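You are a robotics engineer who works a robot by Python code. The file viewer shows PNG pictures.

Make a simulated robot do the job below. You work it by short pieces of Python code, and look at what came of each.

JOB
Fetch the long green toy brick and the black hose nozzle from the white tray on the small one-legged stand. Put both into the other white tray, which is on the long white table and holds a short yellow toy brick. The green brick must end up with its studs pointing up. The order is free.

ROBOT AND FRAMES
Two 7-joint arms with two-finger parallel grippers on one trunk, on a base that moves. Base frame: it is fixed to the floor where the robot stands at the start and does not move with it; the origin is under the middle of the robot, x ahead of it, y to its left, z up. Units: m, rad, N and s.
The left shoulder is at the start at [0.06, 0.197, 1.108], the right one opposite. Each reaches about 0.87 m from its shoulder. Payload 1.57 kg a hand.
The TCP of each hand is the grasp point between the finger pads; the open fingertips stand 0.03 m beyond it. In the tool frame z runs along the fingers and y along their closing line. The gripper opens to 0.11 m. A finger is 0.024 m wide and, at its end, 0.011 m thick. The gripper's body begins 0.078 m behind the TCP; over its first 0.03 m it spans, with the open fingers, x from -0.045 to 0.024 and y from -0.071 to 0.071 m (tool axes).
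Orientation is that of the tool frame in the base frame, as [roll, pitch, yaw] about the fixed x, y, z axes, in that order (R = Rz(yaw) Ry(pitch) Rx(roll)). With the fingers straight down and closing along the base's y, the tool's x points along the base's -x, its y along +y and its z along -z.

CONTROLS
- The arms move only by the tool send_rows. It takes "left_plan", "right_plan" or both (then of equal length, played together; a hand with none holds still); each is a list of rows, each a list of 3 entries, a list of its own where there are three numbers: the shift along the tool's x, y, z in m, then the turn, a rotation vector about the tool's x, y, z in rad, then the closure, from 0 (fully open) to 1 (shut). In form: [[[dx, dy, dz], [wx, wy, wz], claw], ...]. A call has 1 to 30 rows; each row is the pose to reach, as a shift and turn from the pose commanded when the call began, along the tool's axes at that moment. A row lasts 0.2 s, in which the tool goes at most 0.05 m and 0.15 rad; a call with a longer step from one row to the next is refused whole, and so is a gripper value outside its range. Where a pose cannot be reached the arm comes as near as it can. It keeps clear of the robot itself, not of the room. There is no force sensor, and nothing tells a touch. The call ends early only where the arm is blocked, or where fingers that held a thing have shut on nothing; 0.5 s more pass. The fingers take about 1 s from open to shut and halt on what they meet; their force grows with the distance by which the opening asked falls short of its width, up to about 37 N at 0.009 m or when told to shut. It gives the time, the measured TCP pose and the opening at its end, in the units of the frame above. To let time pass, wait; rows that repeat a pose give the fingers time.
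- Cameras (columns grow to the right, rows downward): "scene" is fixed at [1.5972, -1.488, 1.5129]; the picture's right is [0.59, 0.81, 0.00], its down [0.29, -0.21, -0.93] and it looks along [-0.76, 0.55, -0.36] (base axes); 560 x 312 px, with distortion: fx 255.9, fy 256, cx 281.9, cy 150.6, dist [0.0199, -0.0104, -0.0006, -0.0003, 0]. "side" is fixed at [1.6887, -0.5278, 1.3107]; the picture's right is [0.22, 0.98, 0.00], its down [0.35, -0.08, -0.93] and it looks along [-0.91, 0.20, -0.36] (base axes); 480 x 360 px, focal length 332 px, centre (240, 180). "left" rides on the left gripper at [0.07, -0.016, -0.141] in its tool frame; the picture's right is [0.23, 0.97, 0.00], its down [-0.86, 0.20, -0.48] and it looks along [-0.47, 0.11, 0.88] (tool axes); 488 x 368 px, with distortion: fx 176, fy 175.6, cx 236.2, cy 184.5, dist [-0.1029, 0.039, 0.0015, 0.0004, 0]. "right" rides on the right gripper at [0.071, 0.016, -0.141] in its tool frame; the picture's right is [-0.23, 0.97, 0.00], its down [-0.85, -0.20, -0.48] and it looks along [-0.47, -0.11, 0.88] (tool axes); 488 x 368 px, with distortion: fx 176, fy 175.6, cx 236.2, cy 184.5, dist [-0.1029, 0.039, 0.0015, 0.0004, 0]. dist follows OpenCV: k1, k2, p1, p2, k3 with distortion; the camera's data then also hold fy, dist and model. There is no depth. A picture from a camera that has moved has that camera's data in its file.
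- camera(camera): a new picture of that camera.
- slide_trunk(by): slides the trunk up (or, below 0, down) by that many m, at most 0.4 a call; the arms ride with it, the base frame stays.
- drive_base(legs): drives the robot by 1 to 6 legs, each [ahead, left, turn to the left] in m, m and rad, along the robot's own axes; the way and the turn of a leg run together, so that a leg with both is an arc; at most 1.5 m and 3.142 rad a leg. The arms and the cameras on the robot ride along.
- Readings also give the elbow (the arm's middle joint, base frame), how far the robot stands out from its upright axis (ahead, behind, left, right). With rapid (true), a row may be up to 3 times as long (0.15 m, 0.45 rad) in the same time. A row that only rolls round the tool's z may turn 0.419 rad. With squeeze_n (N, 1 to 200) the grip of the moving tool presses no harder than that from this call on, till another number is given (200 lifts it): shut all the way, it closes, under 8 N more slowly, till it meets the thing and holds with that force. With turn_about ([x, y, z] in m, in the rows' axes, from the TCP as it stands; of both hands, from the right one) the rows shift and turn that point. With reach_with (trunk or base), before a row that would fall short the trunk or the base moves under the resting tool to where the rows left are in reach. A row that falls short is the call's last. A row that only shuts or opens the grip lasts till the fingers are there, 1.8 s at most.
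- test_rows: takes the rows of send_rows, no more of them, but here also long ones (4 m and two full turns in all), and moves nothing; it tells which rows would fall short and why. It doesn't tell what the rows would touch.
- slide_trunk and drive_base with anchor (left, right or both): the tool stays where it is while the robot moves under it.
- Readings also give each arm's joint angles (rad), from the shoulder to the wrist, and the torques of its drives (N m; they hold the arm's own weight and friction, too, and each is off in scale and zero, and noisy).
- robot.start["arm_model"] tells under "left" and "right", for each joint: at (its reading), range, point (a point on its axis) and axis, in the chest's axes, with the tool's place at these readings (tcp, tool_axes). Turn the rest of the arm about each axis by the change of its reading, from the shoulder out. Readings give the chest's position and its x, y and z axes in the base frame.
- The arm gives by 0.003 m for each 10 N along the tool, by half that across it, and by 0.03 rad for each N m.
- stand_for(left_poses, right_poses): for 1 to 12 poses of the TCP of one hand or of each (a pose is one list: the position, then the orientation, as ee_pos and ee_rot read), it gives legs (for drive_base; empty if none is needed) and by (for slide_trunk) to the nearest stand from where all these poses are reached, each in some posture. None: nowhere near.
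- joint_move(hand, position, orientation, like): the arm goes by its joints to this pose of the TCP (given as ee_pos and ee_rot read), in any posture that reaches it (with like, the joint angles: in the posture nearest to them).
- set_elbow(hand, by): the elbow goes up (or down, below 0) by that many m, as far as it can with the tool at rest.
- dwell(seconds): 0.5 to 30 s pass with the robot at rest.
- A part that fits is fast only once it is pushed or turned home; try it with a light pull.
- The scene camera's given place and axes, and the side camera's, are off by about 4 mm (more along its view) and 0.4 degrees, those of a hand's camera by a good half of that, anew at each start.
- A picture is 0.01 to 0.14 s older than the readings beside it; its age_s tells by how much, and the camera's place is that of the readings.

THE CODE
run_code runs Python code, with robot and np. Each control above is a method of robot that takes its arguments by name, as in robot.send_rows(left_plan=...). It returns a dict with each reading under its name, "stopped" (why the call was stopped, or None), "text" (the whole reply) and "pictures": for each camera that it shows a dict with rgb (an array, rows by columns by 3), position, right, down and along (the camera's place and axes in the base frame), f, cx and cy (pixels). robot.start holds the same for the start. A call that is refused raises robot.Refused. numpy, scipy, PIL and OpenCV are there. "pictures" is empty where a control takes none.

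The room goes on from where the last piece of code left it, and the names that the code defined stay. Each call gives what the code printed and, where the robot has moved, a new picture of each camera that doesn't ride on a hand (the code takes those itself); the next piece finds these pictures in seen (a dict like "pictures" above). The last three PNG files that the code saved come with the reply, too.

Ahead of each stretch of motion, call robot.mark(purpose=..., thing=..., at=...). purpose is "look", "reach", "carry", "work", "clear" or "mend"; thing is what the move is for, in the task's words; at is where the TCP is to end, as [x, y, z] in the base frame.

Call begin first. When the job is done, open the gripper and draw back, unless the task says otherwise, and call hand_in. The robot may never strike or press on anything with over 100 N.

Request:
begin()

```text
The code runs in /workdir/runs/start0.
time_s: 0.0
left_ee_pos: [0.5181, 0.2573, 0.9497]
left_ee_rot: [-3.141, 0.001, 3.141]
left_opening: 0.1102
left_joint angles: [0.173, 0.55, 0.054, 1.674, -0.035, 0.918, -0.105]
left_joint torques: [-0.27, -16.7, 0.34, -6.01, -0.13, 0.08, -0.14]
left_elbow: [0.2491, 0.2295, 1.3552]
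right_ee_pos: [0.3634, -0.1135, 0.9865]
right_ee_rot: [-3.141, -0.003, -3.14]
right_opening: 0.11
right_joint angles: [-0.199, 0.08, 0.068, 2.234, -0.009, 0.827, 0.274]
right_joint torques: [0.45, -9.57, -0.56, -7.67, -0.04, 0.06, 0.05]
right_elbow: [0.1177, -0.1845, 1.4135]
trunk travel left (down, up): [-0.603, 0.387]
robot x, y, heading: [0.001, 0.0013, -0.003]
stands out: [0.564, 0.289, 0.329, 0.276]
chest position: [0.0017, 0.0011, 1.1063]
chest axes: [[1.0, 0.0, -0.002], [0.0, 1.0, -0.0005], [0.002, 0.0005, 1.0]]
at 0 s; pictures: scene, side
```

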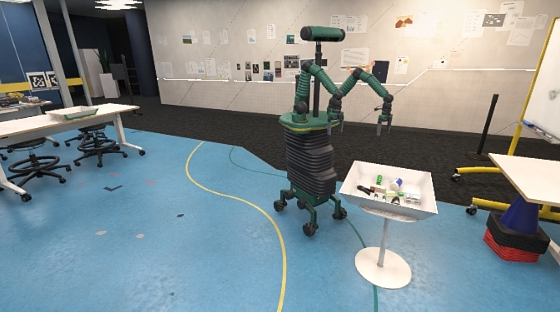

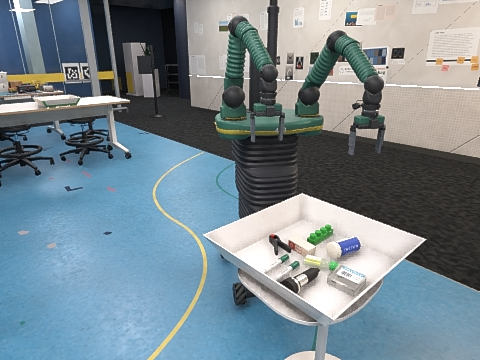

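```python
from PIL import Image
import cv2
print(robot.start.keys())
print(robot.start['arm_model'])
P={}
for c in ['scene','side','left','right']:
    r=robot.camera(camera=c)
    P[c]=r['pictures'][c]
    print(c,{k:v for k,v in P[c].items() if k!='rgb'})
def save(p,name,box=None,s=3):
    im=Image.fromarray(p['rgb'] if isinstance(p,dict) else p)
    if box: im=im.crop(box)
    im=im.resize((int(im.width*s),int(im.height*s)),Image.BICUBIC)
    im.save(name)
save(P['side'],'side.png',(190,180,440,340),5)
save(P['left'],'left.png',None,2)
save(P['right'],'right.png',None,2)
```

```text
dict_keys(['stopped', 'text', 'time_s', 'left_ee_pos', 'left_ee_rot', 'left_opening', 'left_joint angles', 'left_joint torques', 'left_elbow', 'right_ee_pos', 'right_ee_rot', 'right_opening', 'right_joint angles', 'right_joint torques', 'right_elbow', 'trunk travel left (down, up)', 'robot x, y, heading', 'stands out', 'chest position', 'chest axes', 'pictures', 'arm_model'])
{'left': {'at': [0.17296, 0.54926, 0.05463, 1.6736, -0.03578, 0.91857, -0.10472], 'range': [[-2.25147, 2.25147], [-0.31416, 2.70526], [-2.56563, 2.56563], [0.03491, 2.56563], [-2.86234, 2.86234], [-2.00713, 2.00713], [-3.00197, 3.00197]], 'point': [[0.058, 0.1967, -0.0988], [0.0578, 0.1967, 0.0012], [0.1055, 0.205, 0.0808], [0.2471, 0.2277, 0.248], [0.3468, 0.2395, 0.2164], [0.5134, 0.257, 0.0893], [0.5137, 0.257, 0.0193]], 'axis': [[-0.002, -0.0005, 1.0], [-0.1721, 0.9851, 0.0001], [-0.5125, -0.0894, -0.854], [-0.1258, 0.9916, -0.0283], [-0.7923, -0.0833, 0.6044], [-0.1044, 0.9945, 0.0002], [-0.0032, -0.0005, 1.0]], 'slides': [False, False, False, False, False, False, False], 'tcp': [0.5142, 0.2571, -0.1537], 'tool_axes': [[-1.0, 0.0, -0.0032], [0.0, 1.0, 0.0005], [0.0032, 0.0005, -1.0]]}, 'right': {'at': [-0.19984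, 0.07976, 0.06842, 2.2342, -0.00803, 0.82694, 0.27332], 'range': [[-2.25147, 2.25147], [-0.31416, 2.70526], [-2.56563, 2.56563], [0.03491, 2.56563], [-2.86234, 2.86234], [-2.00713, 2.00713], [-3.00197, 3.00197]], 'point': [[0.058, -0.1977, -0.099], [0.0578, -0.1977, 0.001], [0.0649, -0.1963, 0.0939], [0.1155, -0.1836, 0.3079], [0.209, -0.1577, 0.2673], [0.3585, -0.1158, 0.1253], [0.3587, -0.1158, 0.0553]], 'axis': [[0.002, 0.0005, -1.0], [-0.1985, 0.9801, 0.0001], [0.076, 0.0153, 0.997], [-0.2649, 0.9643, 0.0054], [0.7106, 0.1989, -0.6749], [-0.2701, 0.9628, -0.0005], [0.0031, 0.0003, -1.0]], 'slides': [False, False, False, False, False, False, False], 'tcp': [0.3592, -0.1157, -0.1177], 'tool_axes': [[-1.0, -0.0002, -0.0031], [-0.0002, 1.0, 0.0003], [0.0031, 0.0003, -1.0]]}}
scene {'position': array([ 1.5972, -1.488 ,  1.5129]), 'right': array([0.5873, 0.8093, 0.    ]), 'down': array([ 0.2887, -0.2095, -0.9342]), 'along': array([-0.7561,  0.5487, -0.3567]), 'f': 255.9, 'cx': 281.9, 'cy': 150.6, 'fy': 256.0, 'dist': array([ 0.0199, -0.0104, -0.0006, -0.0003,  0.    ]), 'model': 'radial', 'age_s': 0.031}
side {'position': array([ 1.6887, -0.5278,  1.3107]), 'right': array([0.2156, 0.9765, 0.    ]), 'down': array([ 0.3521, -0.0777, -0.9327]), 'along': array([-0.9108,  0.2011, -0.3605]), 'f': 331.9, 'cx': 240.0, 'cy': 180.0, 'age_s': 0.052}
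left {'position': array([0.4471, 0.2412, 1.0894]), 'right': array([-0.2265,  0.9741,  0.002 ]), 'down': array([0.8562, 0.1982, 0.4772]), 'along': array([ 0.4644,  0.1097, -0.8788]), 'f': 176.0, 'cx': 236.2, 'cy': 184.5, 'fy': 175.6, 'dist': array([-0.1029,  0.039 ,  0.0015,  0.0004,  0.    ]), 'model': 'radial', 'age_s': 0.021}
right {'position': array([ 0.2927, -0.0976,  1.1281]), 'right': array([ 2.269e-01,  9.739e-01, -6.000e-04]), 'down': array([ 0.8554, -0.199 ,  0.4782]), 'along': array([ 0.4656, -0.109 , -0.8782]), 'f': 176.0, 'cx': 236.2, 'cy': 184.5, 'fy': 175.6, 'dist': array([-0.1029,  0.039 ,  0.0015,  0.0004,  0.    ]), 'model': 'radial', 'age_s': 0.033}
at 0 s; pictures: side.png, left.png, right.png
```

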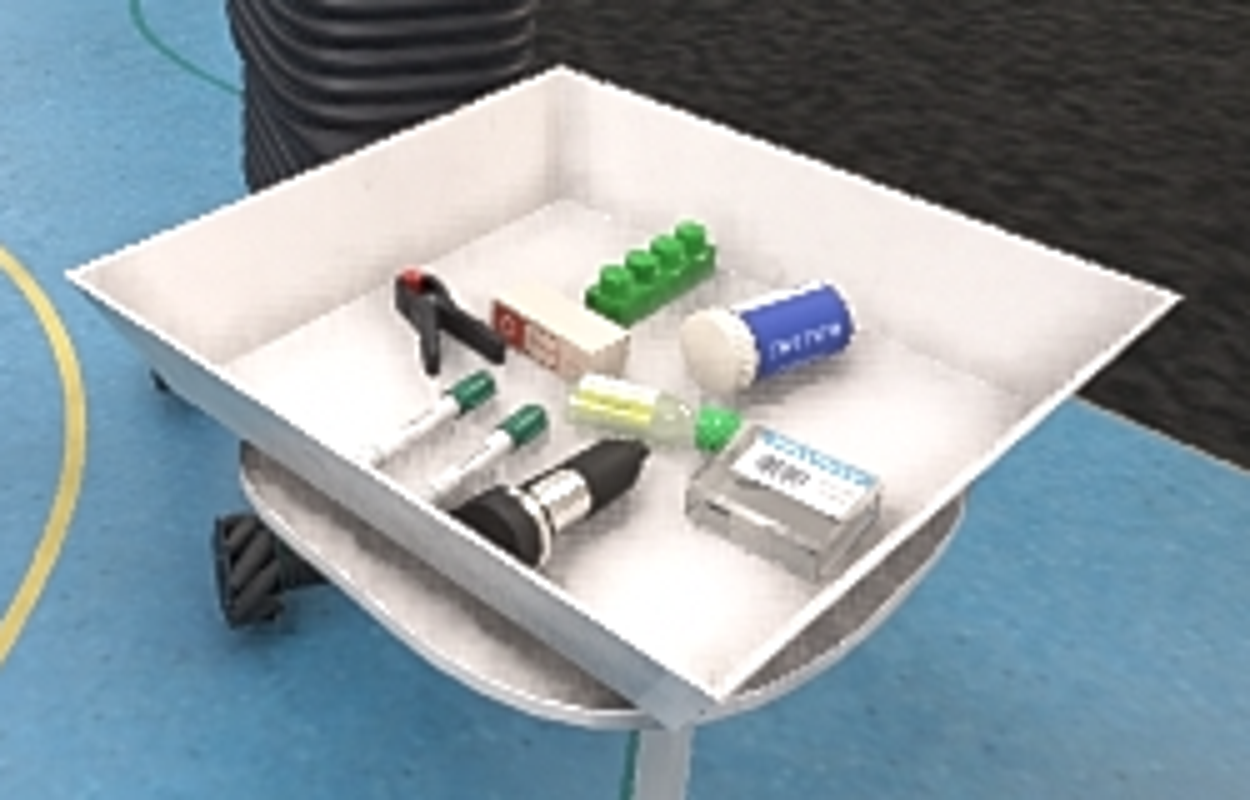

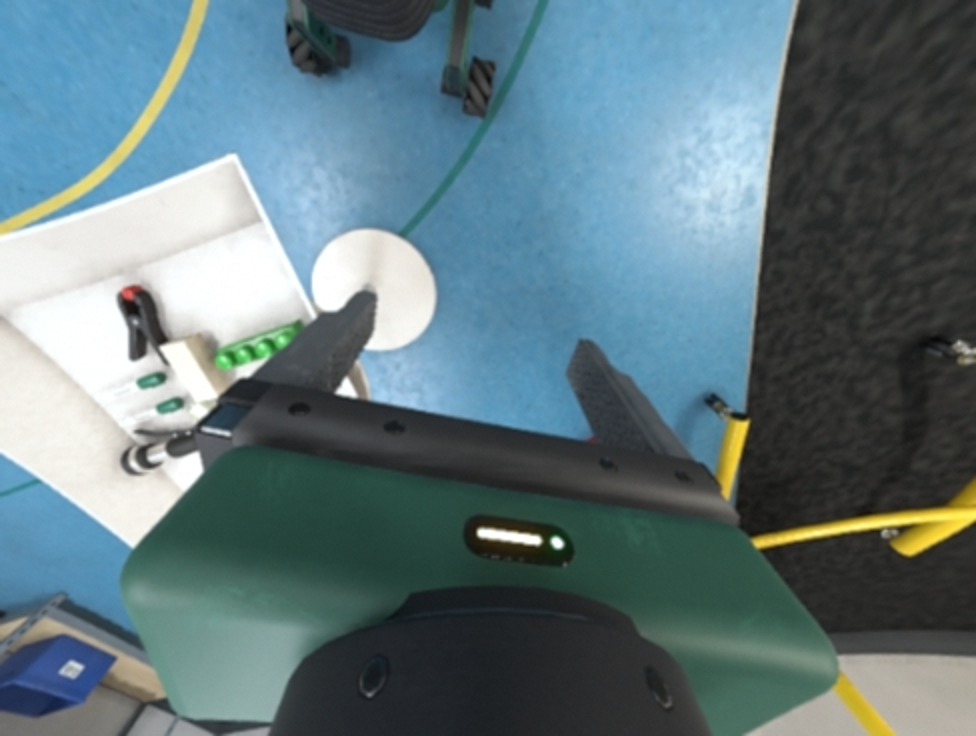

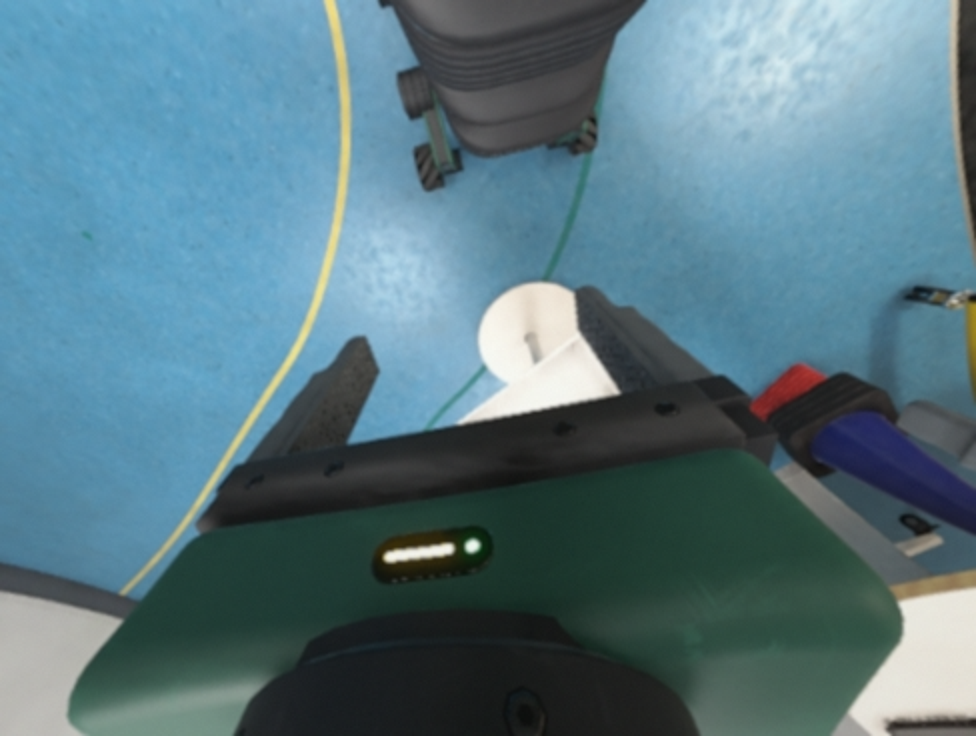

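```python
save(P['scene'],'scene.png',(330,150,450,230),10)
save(P['left'],'left.png',(0,60,200,290),5)
a=Image.fromarray(P['scene']['rgb']).crop((0,60,180,210)).resize((1080,900),Image.BICUBIC)
b=Image.fromarray(P['side']['rgb']).crop((0,50,150,200)).resize((900,900),Image.BICUBIC)
c=Image.new('RGB',(1980,900));c.paste(a,(0,0));c.paste(b,(1080,0));c.save('far.png')
```

```text
at 0 s; pictures: scene.png, left.png, far.png
```

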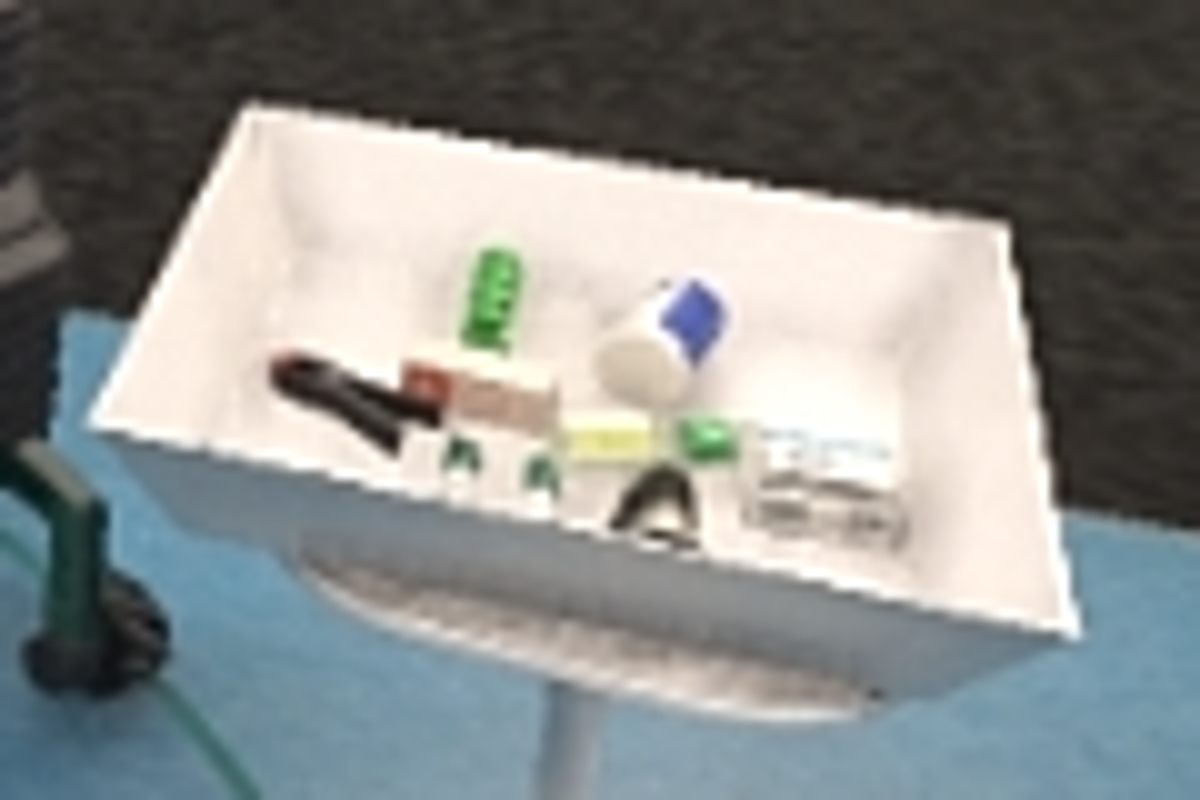

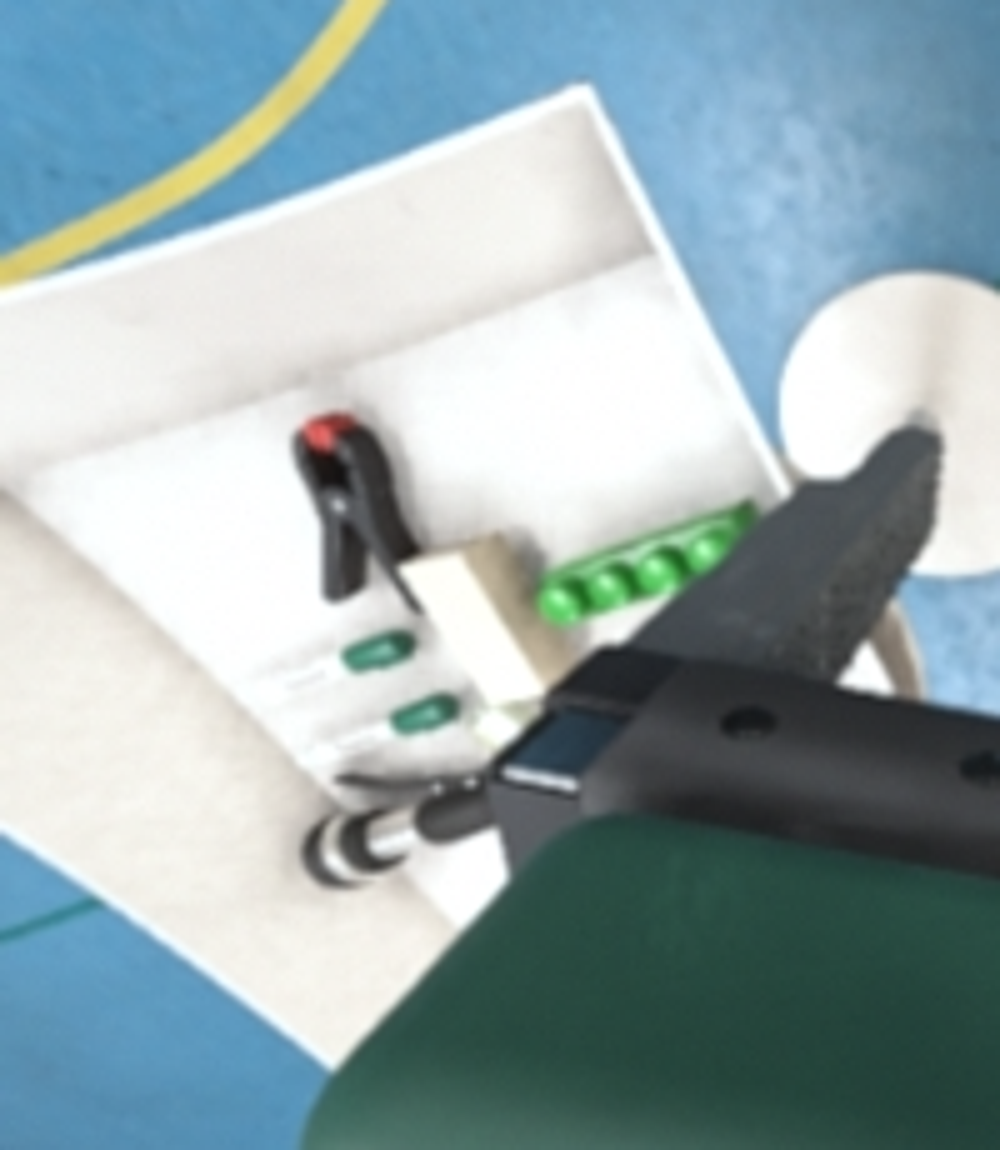

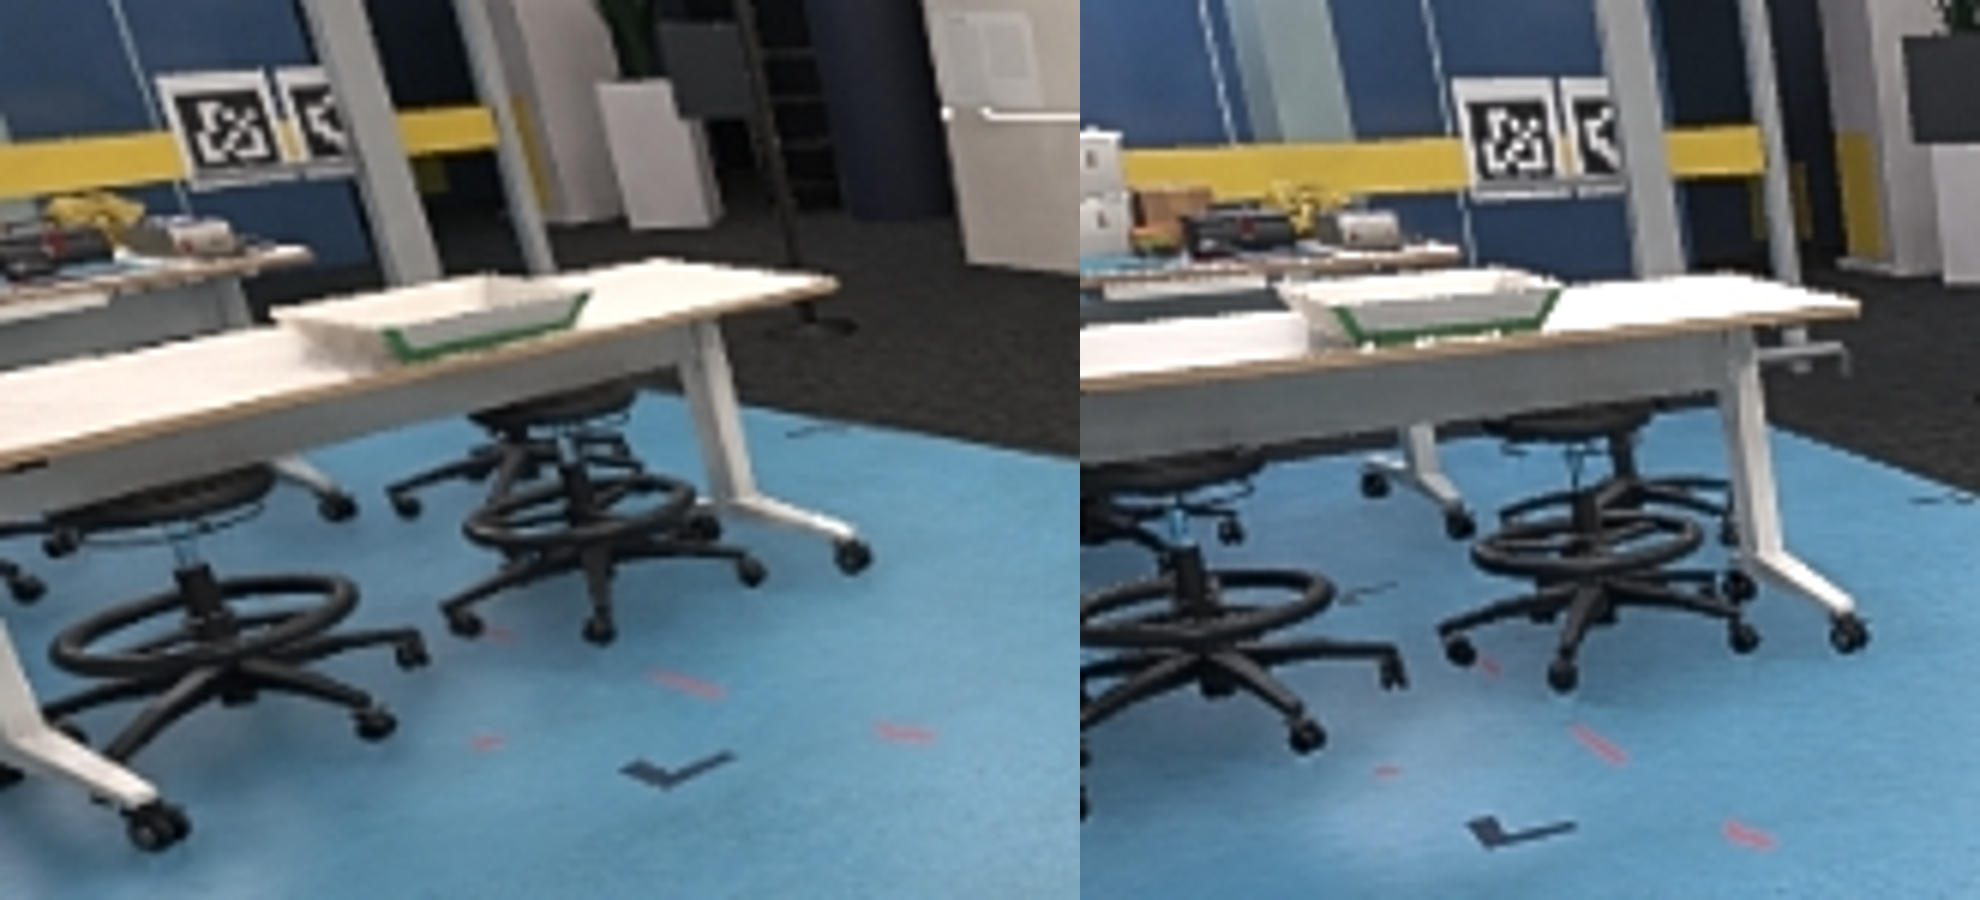

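```python
from scipy.spatial.transform import Rotation as Rot
def Kd(p):
    K=np.array([[p['f'],0,p['cx']],[0,p.get('fy',p['f']),p['cy']],[0,0,1.]])
    d=np.array(p.get('dist',np.zeros(5)),float)
    return K,d
def Rc(p): return np.array([p['right'],p['down'],p['along']],float).T
def ray(p,u,v):
    K,d=Kd(p)
    x=cv2.undistortPointsIter(np.array([[[u,v]]],float),K,d,None,None,(3,100,1e-9))[0,0]
    r=Rc(p)@np.array([x[0],x[1],1]); return np.array(p['position'],float),r/np.linalg.norm(r)
def proj(p,X):
    K,d=Kd(p); X=np.atleast_2d(X).astype(float)
    c=(X-p['position'])@Rc(p)
    return cv2.projectPoints(c,np.zeros(3),np.zeros(3),K,d)[0][:,0]
def tri(*obs):
    A=np.zeros((3,3));b=np.zeros(3);rs=[]
    for p,u,v in obs:
        o,r=ray(p,u,v);M=np.eye(3)-np.outer(r,r);A+=M;b+=M@o;rs.append((o,M))
    X=np.linalg.solve(A,b)
    return X.round(4),[round(float(np.linalg.norm(M@(X-o))),4) for o,M in rs]
def atz(p,u,v,z):
    o,r=ray(p,u,v);return (o+r*(z-o[2])/r[2]).round(4)
sd=lambda x,y:(P['side'],190+x/5-.5,180+y/5-.5)
sc=lambda x,y:(P['scene'],330+x/10-.5,150+y/10-.5)
lf=lambda x,y:(P['left'],x/5-.5,60+y/5-.5)
print('rim back',tri(sd(562,66),sc(247,103),lf(588,86),(P['right'],580/2-.5,336/2-.5)))
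print('rim left',tri(sd(66,274),sc(90,425)))
print('rim front',tri(sd(720,700),sc(1080,635)))
print('rim right',tri(sd(1184,295),sc(1008,223)))
print('floor back',tri(sd(562,200),sc(290,215)))
print('clamp red',tri(sd(410,277),sc(280,362),lf(328,430)))
print('cap1',tri(sd(473,388),sc(462,455),lf(378,650)))
print('cap2',tri(sd(525,423),sc(541,473),lf(424,713)))
for a,b in [((614,273),(562,605)),((640,259),(608,592)),((666,244),(657,575)),((691,230),(708,552))]:
    print('stud',tri(sd(*a),lf(*b)))
print('stud far',tri(sd(691,230),sc(502,255)))
print('nozzle chrome',tri(sd(560,497),lf(392,832)))
print('nozzle tip',tri(sd(640,450),sc(665,470)))
s2=lambda x,y:(P['scene'],x/6-.5,60+y/6-.5)
d2=lambda x,y:(P['side'],(x-1080)/6-.5,50+y/6-.5)
print('tray2 fl',tri(s2(385,331),d2(1335,308)))
print('tray2 fr',tri(s2(590,290),d2(1562,288)))
print('tray2 bl',tri(s2(272,312),d2(1277,285)))
print('tray2 br',tri(s2(487,275),d2(1500,270)))
print('tray2 flb',tri(s2(405,362),d2(1358,343)))
print('tray2 frb',tri(s2(575,326),d2(1543,328)))
print('table corner',tri(s2(836,280),d2(1860,303)))
print('table corner2',tri(s2(660,258),d2(1720,275)))
for n,a,b in [('table wheel',(853,572),(1850,652)),('stool w1',(598,644),(1562,692)),('stool w2',(750,586),(1743,652)),('stool w3',(465,637),(1460,667)),('st2 w1',(375,740),(1306,754)),('st2 w2',(410,668),(1393,688)),('L',(668,785),(1490,848))]:
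    print(n,tri(s2(*a),d2(*b)),atz(*s2(*a),0),atz(*d2(*b),0))
print(atz(*s2(158,850),0))
```

```text
rim back (array([0.4713, 0.0093, 0.7451]), [0.0041, 0.0087, 0.0198, 0.0222])
rim left (array([ 0.7225, -0.4411,  0.7462]), [0.0005, 0.0005])
rim front (array([ 1.1645, -0.1967,  0.7495]), [0.0005, 0.0005])
rim right (array([0.9096, 0.2592, 0.7514]), [0.0023, 0.0023])
floor back (array([ 0.5346, -0.0069,  0.672 ]), [0.016, 0.016])
clamp red (array([ 0.6545, -0.1713,  0.6685]), [0.0071, 0.003, 0.0074])
cap1 (array([ 0.7955, -0.1729,  0.6656]), [0.0054, 0.0035, 0.0037])
cap2 (array([ 0.8381, -0.1528,  0.6654]), [0.005, 0.0042, 0.0029])
stud (array([ 0.7179, -0.0391,  0.6908]), [0.0053, 0.0053])
stud (array([ 0.7037, -0.0124,  0.6914]), [0.0051, 0.0051])
stud (array([0.6873, 0.0156, 0.6919]), [0.0046, 0.0046])
stud (array([0.669 , 0.0437, 0.6911]), [0.0033, 0.0033])
stud far (array([0.6807, 0.0334, 0.7015]), [0.0017, 0.0017])
nozzle chrome (array([ 0.9301, -0.1746,  0.6797]), [0.0021, 0.0021])
nozzle tip (array([ 0.8935, -0.104 ,  0.6781]), [0.0026, 0.0026])
tray2 fl (array([-2.2689, -1.8051,  0.8287]), [0.0043, 0.0043])
tray2 fr (array([-2.4571, -1.4692,  0.8346]), [0.0079, 0.0079])
tray2 bl (array([-2.5665, -1.9922,  0.837 ]), [0.004, 0.004])
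tray2 br (array([-2.7496, -1.6451,  0.8395]), [0.0086, 0.0086])
tray2 flb (array([-2.307 , -1.7924,  0.7597]), [0.0026, 0.0026])
tray2 frb (array([-2.444 , -1.5113,  0.7638]), [0.0083, 0.0083])
table corner (array([-2.7785, -0.9669,  0.7496]), [0.0069, 0.0069])
table corner2 (array([-3.2067, -1.3032,  0.7707]), [0.0119, 0.0119])
table wheel (array([-2.7246, -1.069 ,  0.0054]), [0.0058, 0.0058]) [-2.7574 -1.0648  0.    ] [-2.7227 -1.0702  0.    ]
stool w1 (array([-2.567 , -1.6262,  0.0055]), [0.0068, 0.0068]) [-2.6017 -1.6258 -0.    ] [-2.5621 -1.627   0.    ]
stool w2 (array([-2.7644, -1.2971,  0.0081]), [0.0054, 0.0054]) [-2.8041 -1.2943  0.    ] [-2.7735 -1.3001  0.    ]
stool w3 (array([-2.7823, -1.8741,  0.0099]), [0.0072, 0.0072]) [-2.8331 -1.8769  0.    ] [-2.7909 -1.879   0.    ]
st2 w1 (array([-2.2707, -2.0169,  0.0053]), [0.0055, 0.0055]) [-2.2991 -2.0193  0.    ] [-2.2696 -2.0184  0.    ]
st2 w2 (array([-2.6572, -1.972 ,  0.0076]), [0.0048, 0.0048]) [-2.693  -1.9749  0.    ] [-2.6661 -1.9766  0.    ]
L (array([-1.6778, -1.5509,  0.0161]), [0.0067, 0.0067]) [-1.7289 -1.5504  0.    ] [-1.7013 -1.5603  0.    ]
[-1.9924 -2.312   0.    ]
at 0 s; pictures: none, as the robot has not moved
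```

```python
from PIL import ImageDraw
def over(p,name,box,s,lines=(),pts=()):
    im=Image.fromarray(p['rgb'])
    if box is None: box=(0,0,im.width,im.height)
    im=im.crop(box); im=im.resize((int(im.width*s),int(im.height*s)),Image.BICUBIC)
    d=ImageDraw.Draw(im)
    f=lambda X:[tuple((q+.5-np.array(box[:2]))*s) for q in proj(p,np.array(X))]
    for L,c in lines:
        L=np.array(L,float); LL=np.concatenate([np.linspace(L[i],L[i+1],8) for i in range(len(L)-1)])
        d.line(f(LL),fill=c,width=1)
    for X,c in pts:
        x,y=f([X])[0]; d.ellipse((x-3,y-3,x+3,y+3),outline=c)
    if name: im.save(name)
    return im
def rect(x0,x1,y0,y1,z): return [(x0,y0,z),(x1,y0,z),(x1,y1,z),(x0,y1,z),(x0,y0,z)]
L=[(rect(-.15,.2,-.15,.15,.75),'red'),(rect(-.25,.25,-.25,.25,0),'red'),(rect(-.15,.2,-.28,.28,.95),'yellow')]
over(P['scene'],'scene.png',(250,20,450,300),4,L)
over(P['side'],'side.png',(180,0,440,360),3,L)
over(P['right'],'right.png',None,2,L,[((0.4713,0.0093,0.7451),'red')])
print(tri(sd(562,66),sc(247,103)),tri(sd(562,66),sc(247,103),lf(588,86)))
th=np.radians(-60.6)
print(robot.stand_for(left_poses=[[0.6935,0.002,0.687,np.pi,0,np.pi+th],[0.6935,0.002,0.9,np.pi,0,np.pi+th]],right_poses=[[0.93,-0.175,0.687,np.pi,0,np.pi+th],[0.93,-0.175,0.9,np.pi,0,np.pi+th]]))
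print(atz(P['scene'],355,262,0),atz(P['scene'],412,272,0),atz(P['scene'],381,265,0),atz(P['scene'],376,247,0))
```

```text
(array([0.4644, 0.0155, 0.7476]), [0.0027, 0.0027]) (array([0.4612, 0.023 , 0.7429]), [0.0058, 0.0046, 0.008])
{'stopped': None, 'text': 'legs: [[0.375, -0.225, 0.0], [0.0, 0.0, 0.524]]\nby: 0.0', 'legs': [[0.375, -0.225, 0.0], [0.0, 0.0, 0.524]], 'by': 0.0, 'pictures': {}}
[ 0.6762 -0.1212  0.    ] [0.9839 0.142  0.    ] [0.8112 0.0154 0.    ] [0.6717 0.1518 0.    ]
at 0 s; pictures: scene, side, scene.png, side.png, right.png
```

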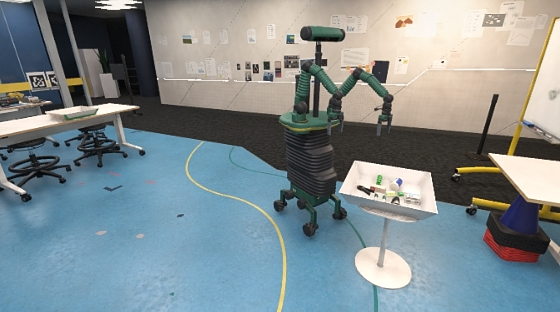

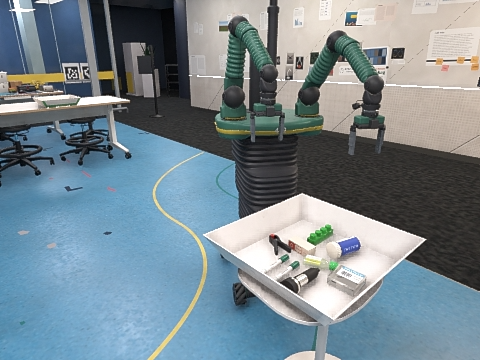

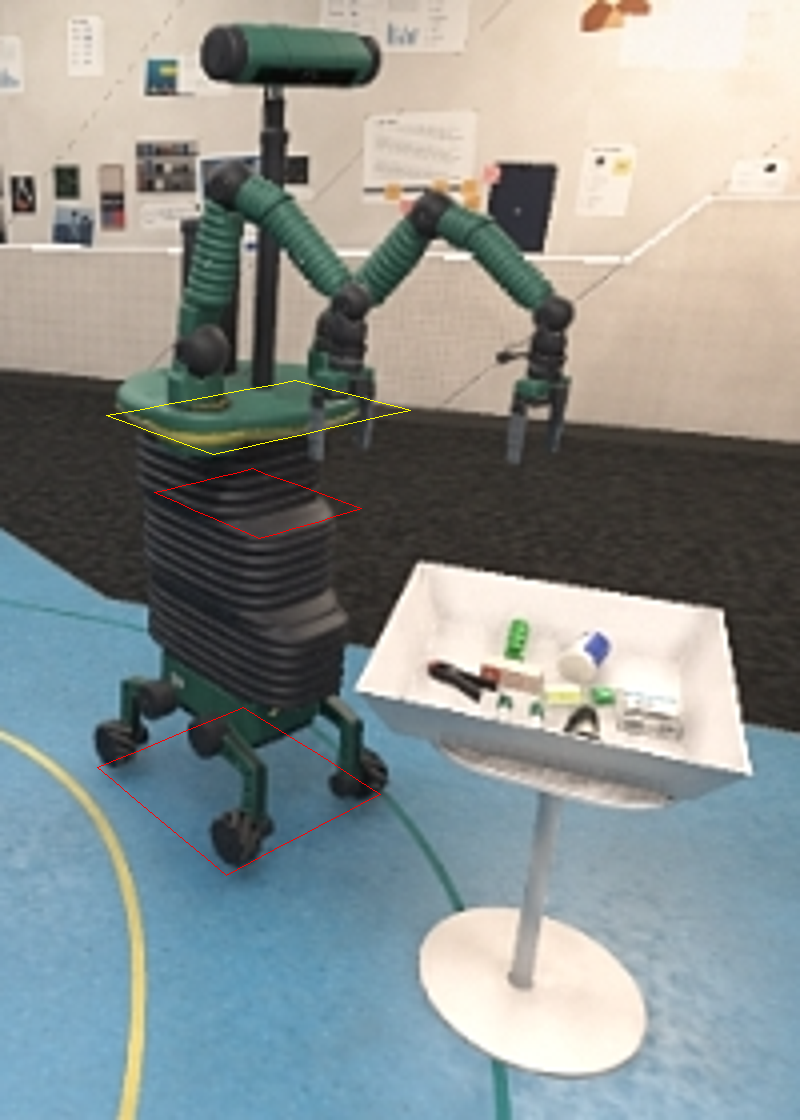

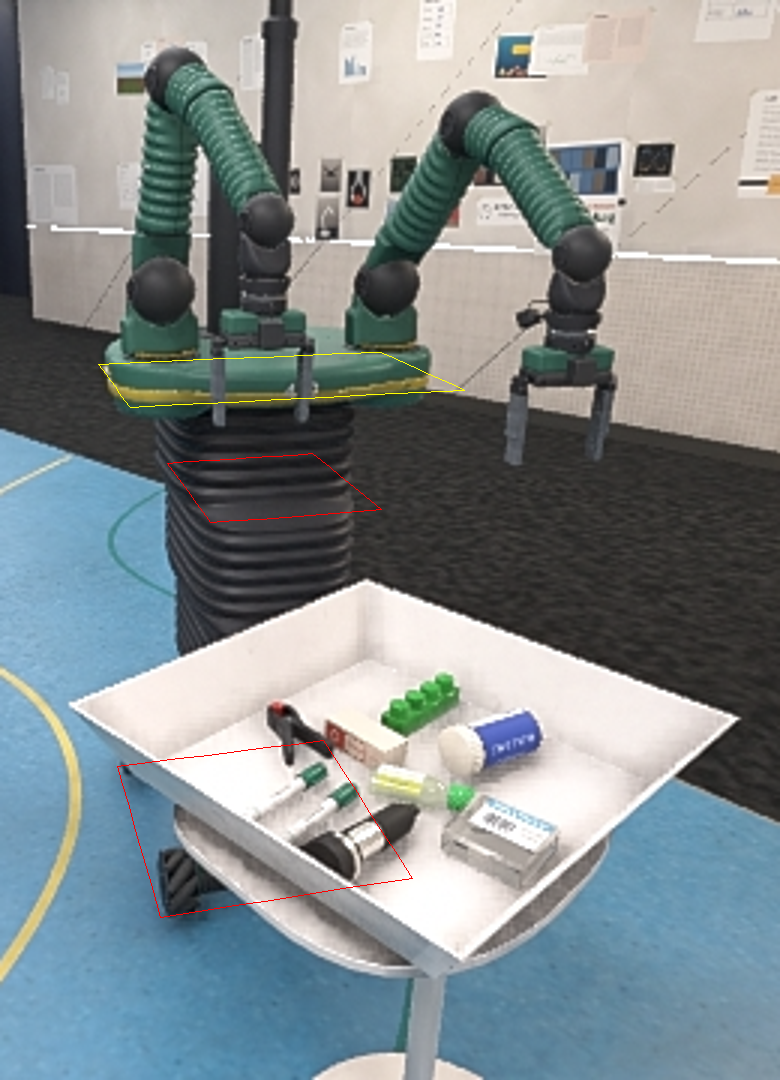

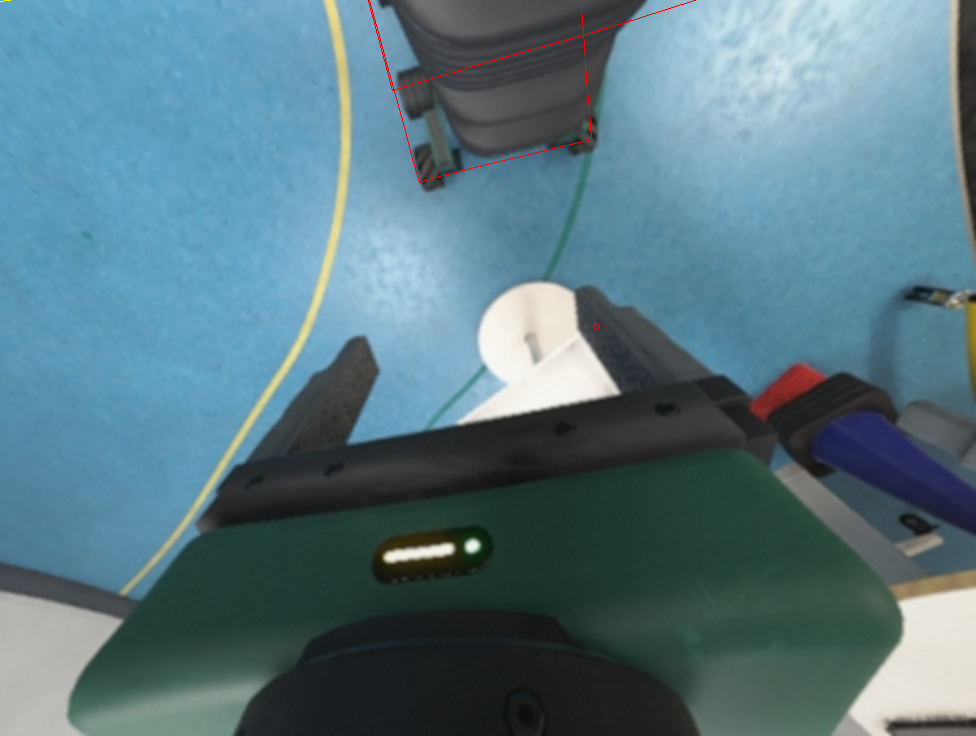

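```python
def leg(cur,goal):
    th=(goal[2]-cur[2]); c,s=np.cos(cur[2]),np.sin(cur[2])
    d=np.array([[c,s],[-s,c]])@(np.array(goal[:2])-np.array(cur[:2]))
    if abs(th)<1e-6: return [float(d[0]),float(d[1]),0.]
    V=np.array([[np.sin(th),-(1-np.cos(th))],[1-np.cos(th),np.sin(th)]])/th
    a=np.linalg.solve(V,d); return [float(a[0]),float(a[1]),float(th)]
lg=leg(robot.start['robot x, y, heading'],(0.318,-0.328,0.51));print(lg)
robot.mark(purpose='reach',thing='long green toy brick and black hose nozzle',at=[0.6935,0.002,0.687])
r=robot.drive_base(legs=[lg]);print(r['text'])
def snap():
    return {c:robot.camera(camera=c)['pictures'][c] for c in ['scene','side','left','right']}
P1=snap()
save(P1['left'],'left.png',None,2.5);save(P1['right'],'right.png',None,2.5)
```

```text
[0.22676087088259064, -0.40267835881023833, 0.513]
time_s: 3.2
left_ee_pos: [0.6422, 0.152, 0.9497]
left_ee_rot: [-3.141, -0.001, -2.626]
left_opening: 0.1102
left_joint angles: [0.173, 0.55, 0.054, 1.672, -0.035, 0.92, -0.105]
left_joint torques: [-0.34, -16.69, 0.49, -5.84, -0.11, 0.03, -0.1]
left_elbow: [0.4242, -0.0036, 1.3533]
right_ee_pos: [0.6928, -0.2501, 0.9866]
right_ee_rot: [3.141, -0.001, -2.626]
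right_opening: 0.11
right_joint angles: [-0.199, 0.08, 0.068, 2.234, -0.009, 0.827, 0.272]
right_joint torques: [0.21, -9.37, -0.45, -7.77, -0.04, 0.06, 0.05]
right_elbow: [0.5118, -0.4283, 1.4142]
trunk travel left (down, up): [-0.603, 0.387]
robot x, y, heading: [0.3212, -0.3305, 0.513]
stands out: [0.564, 0.332, 0.328, 0.3]
chest position: [0.3214, -0.3273, 1.1067]
chest axes: [[0.8692, 0.4944, -0.0021], [-0.4944, 0.8692, -0.0002], [0.0018, 0.0012, 1.0]]
at 3 s; pictures: scene, side, left.png, right.png
```

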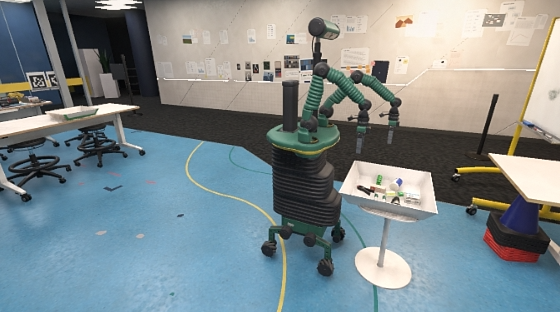

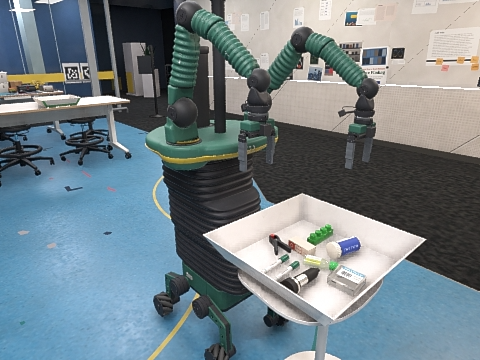

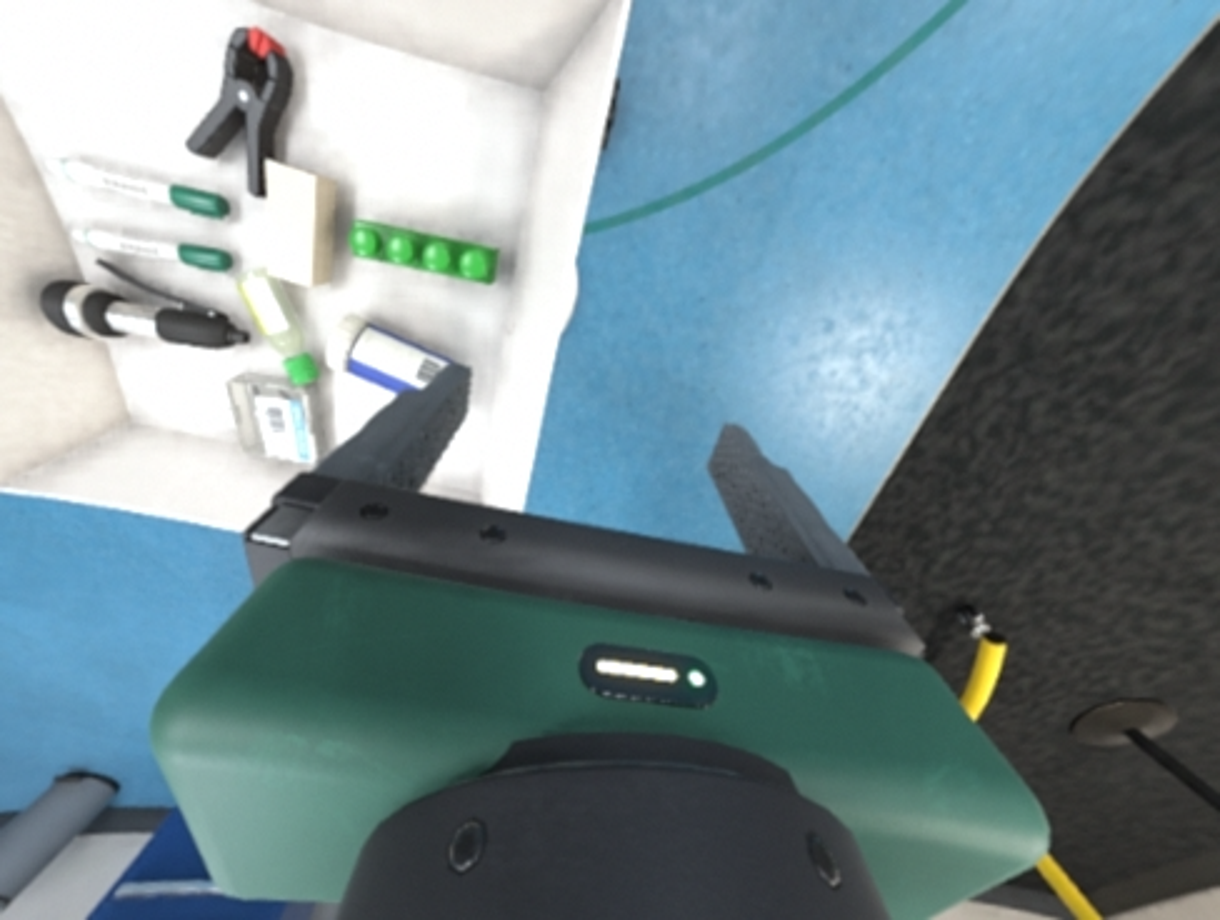

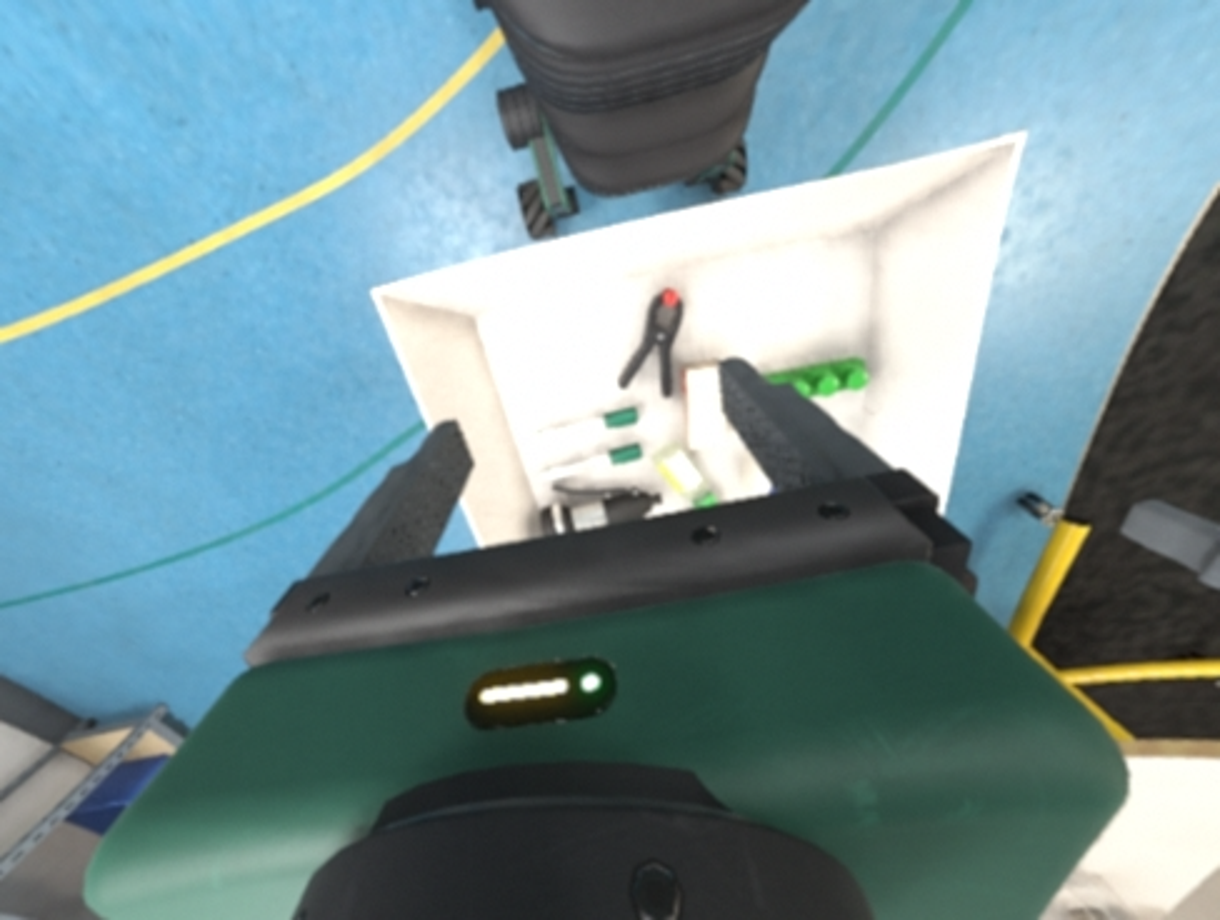

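```python
save(P1['left'],'left.png',(0,50,220,200),7)
save(P1['right'],'right.png',(200,110,360,220),9)
save(P1['side'],'side.png',(255,215,375,305),12)
```

```text
at 3 s; pictures: left.png, right.png, side.png
```

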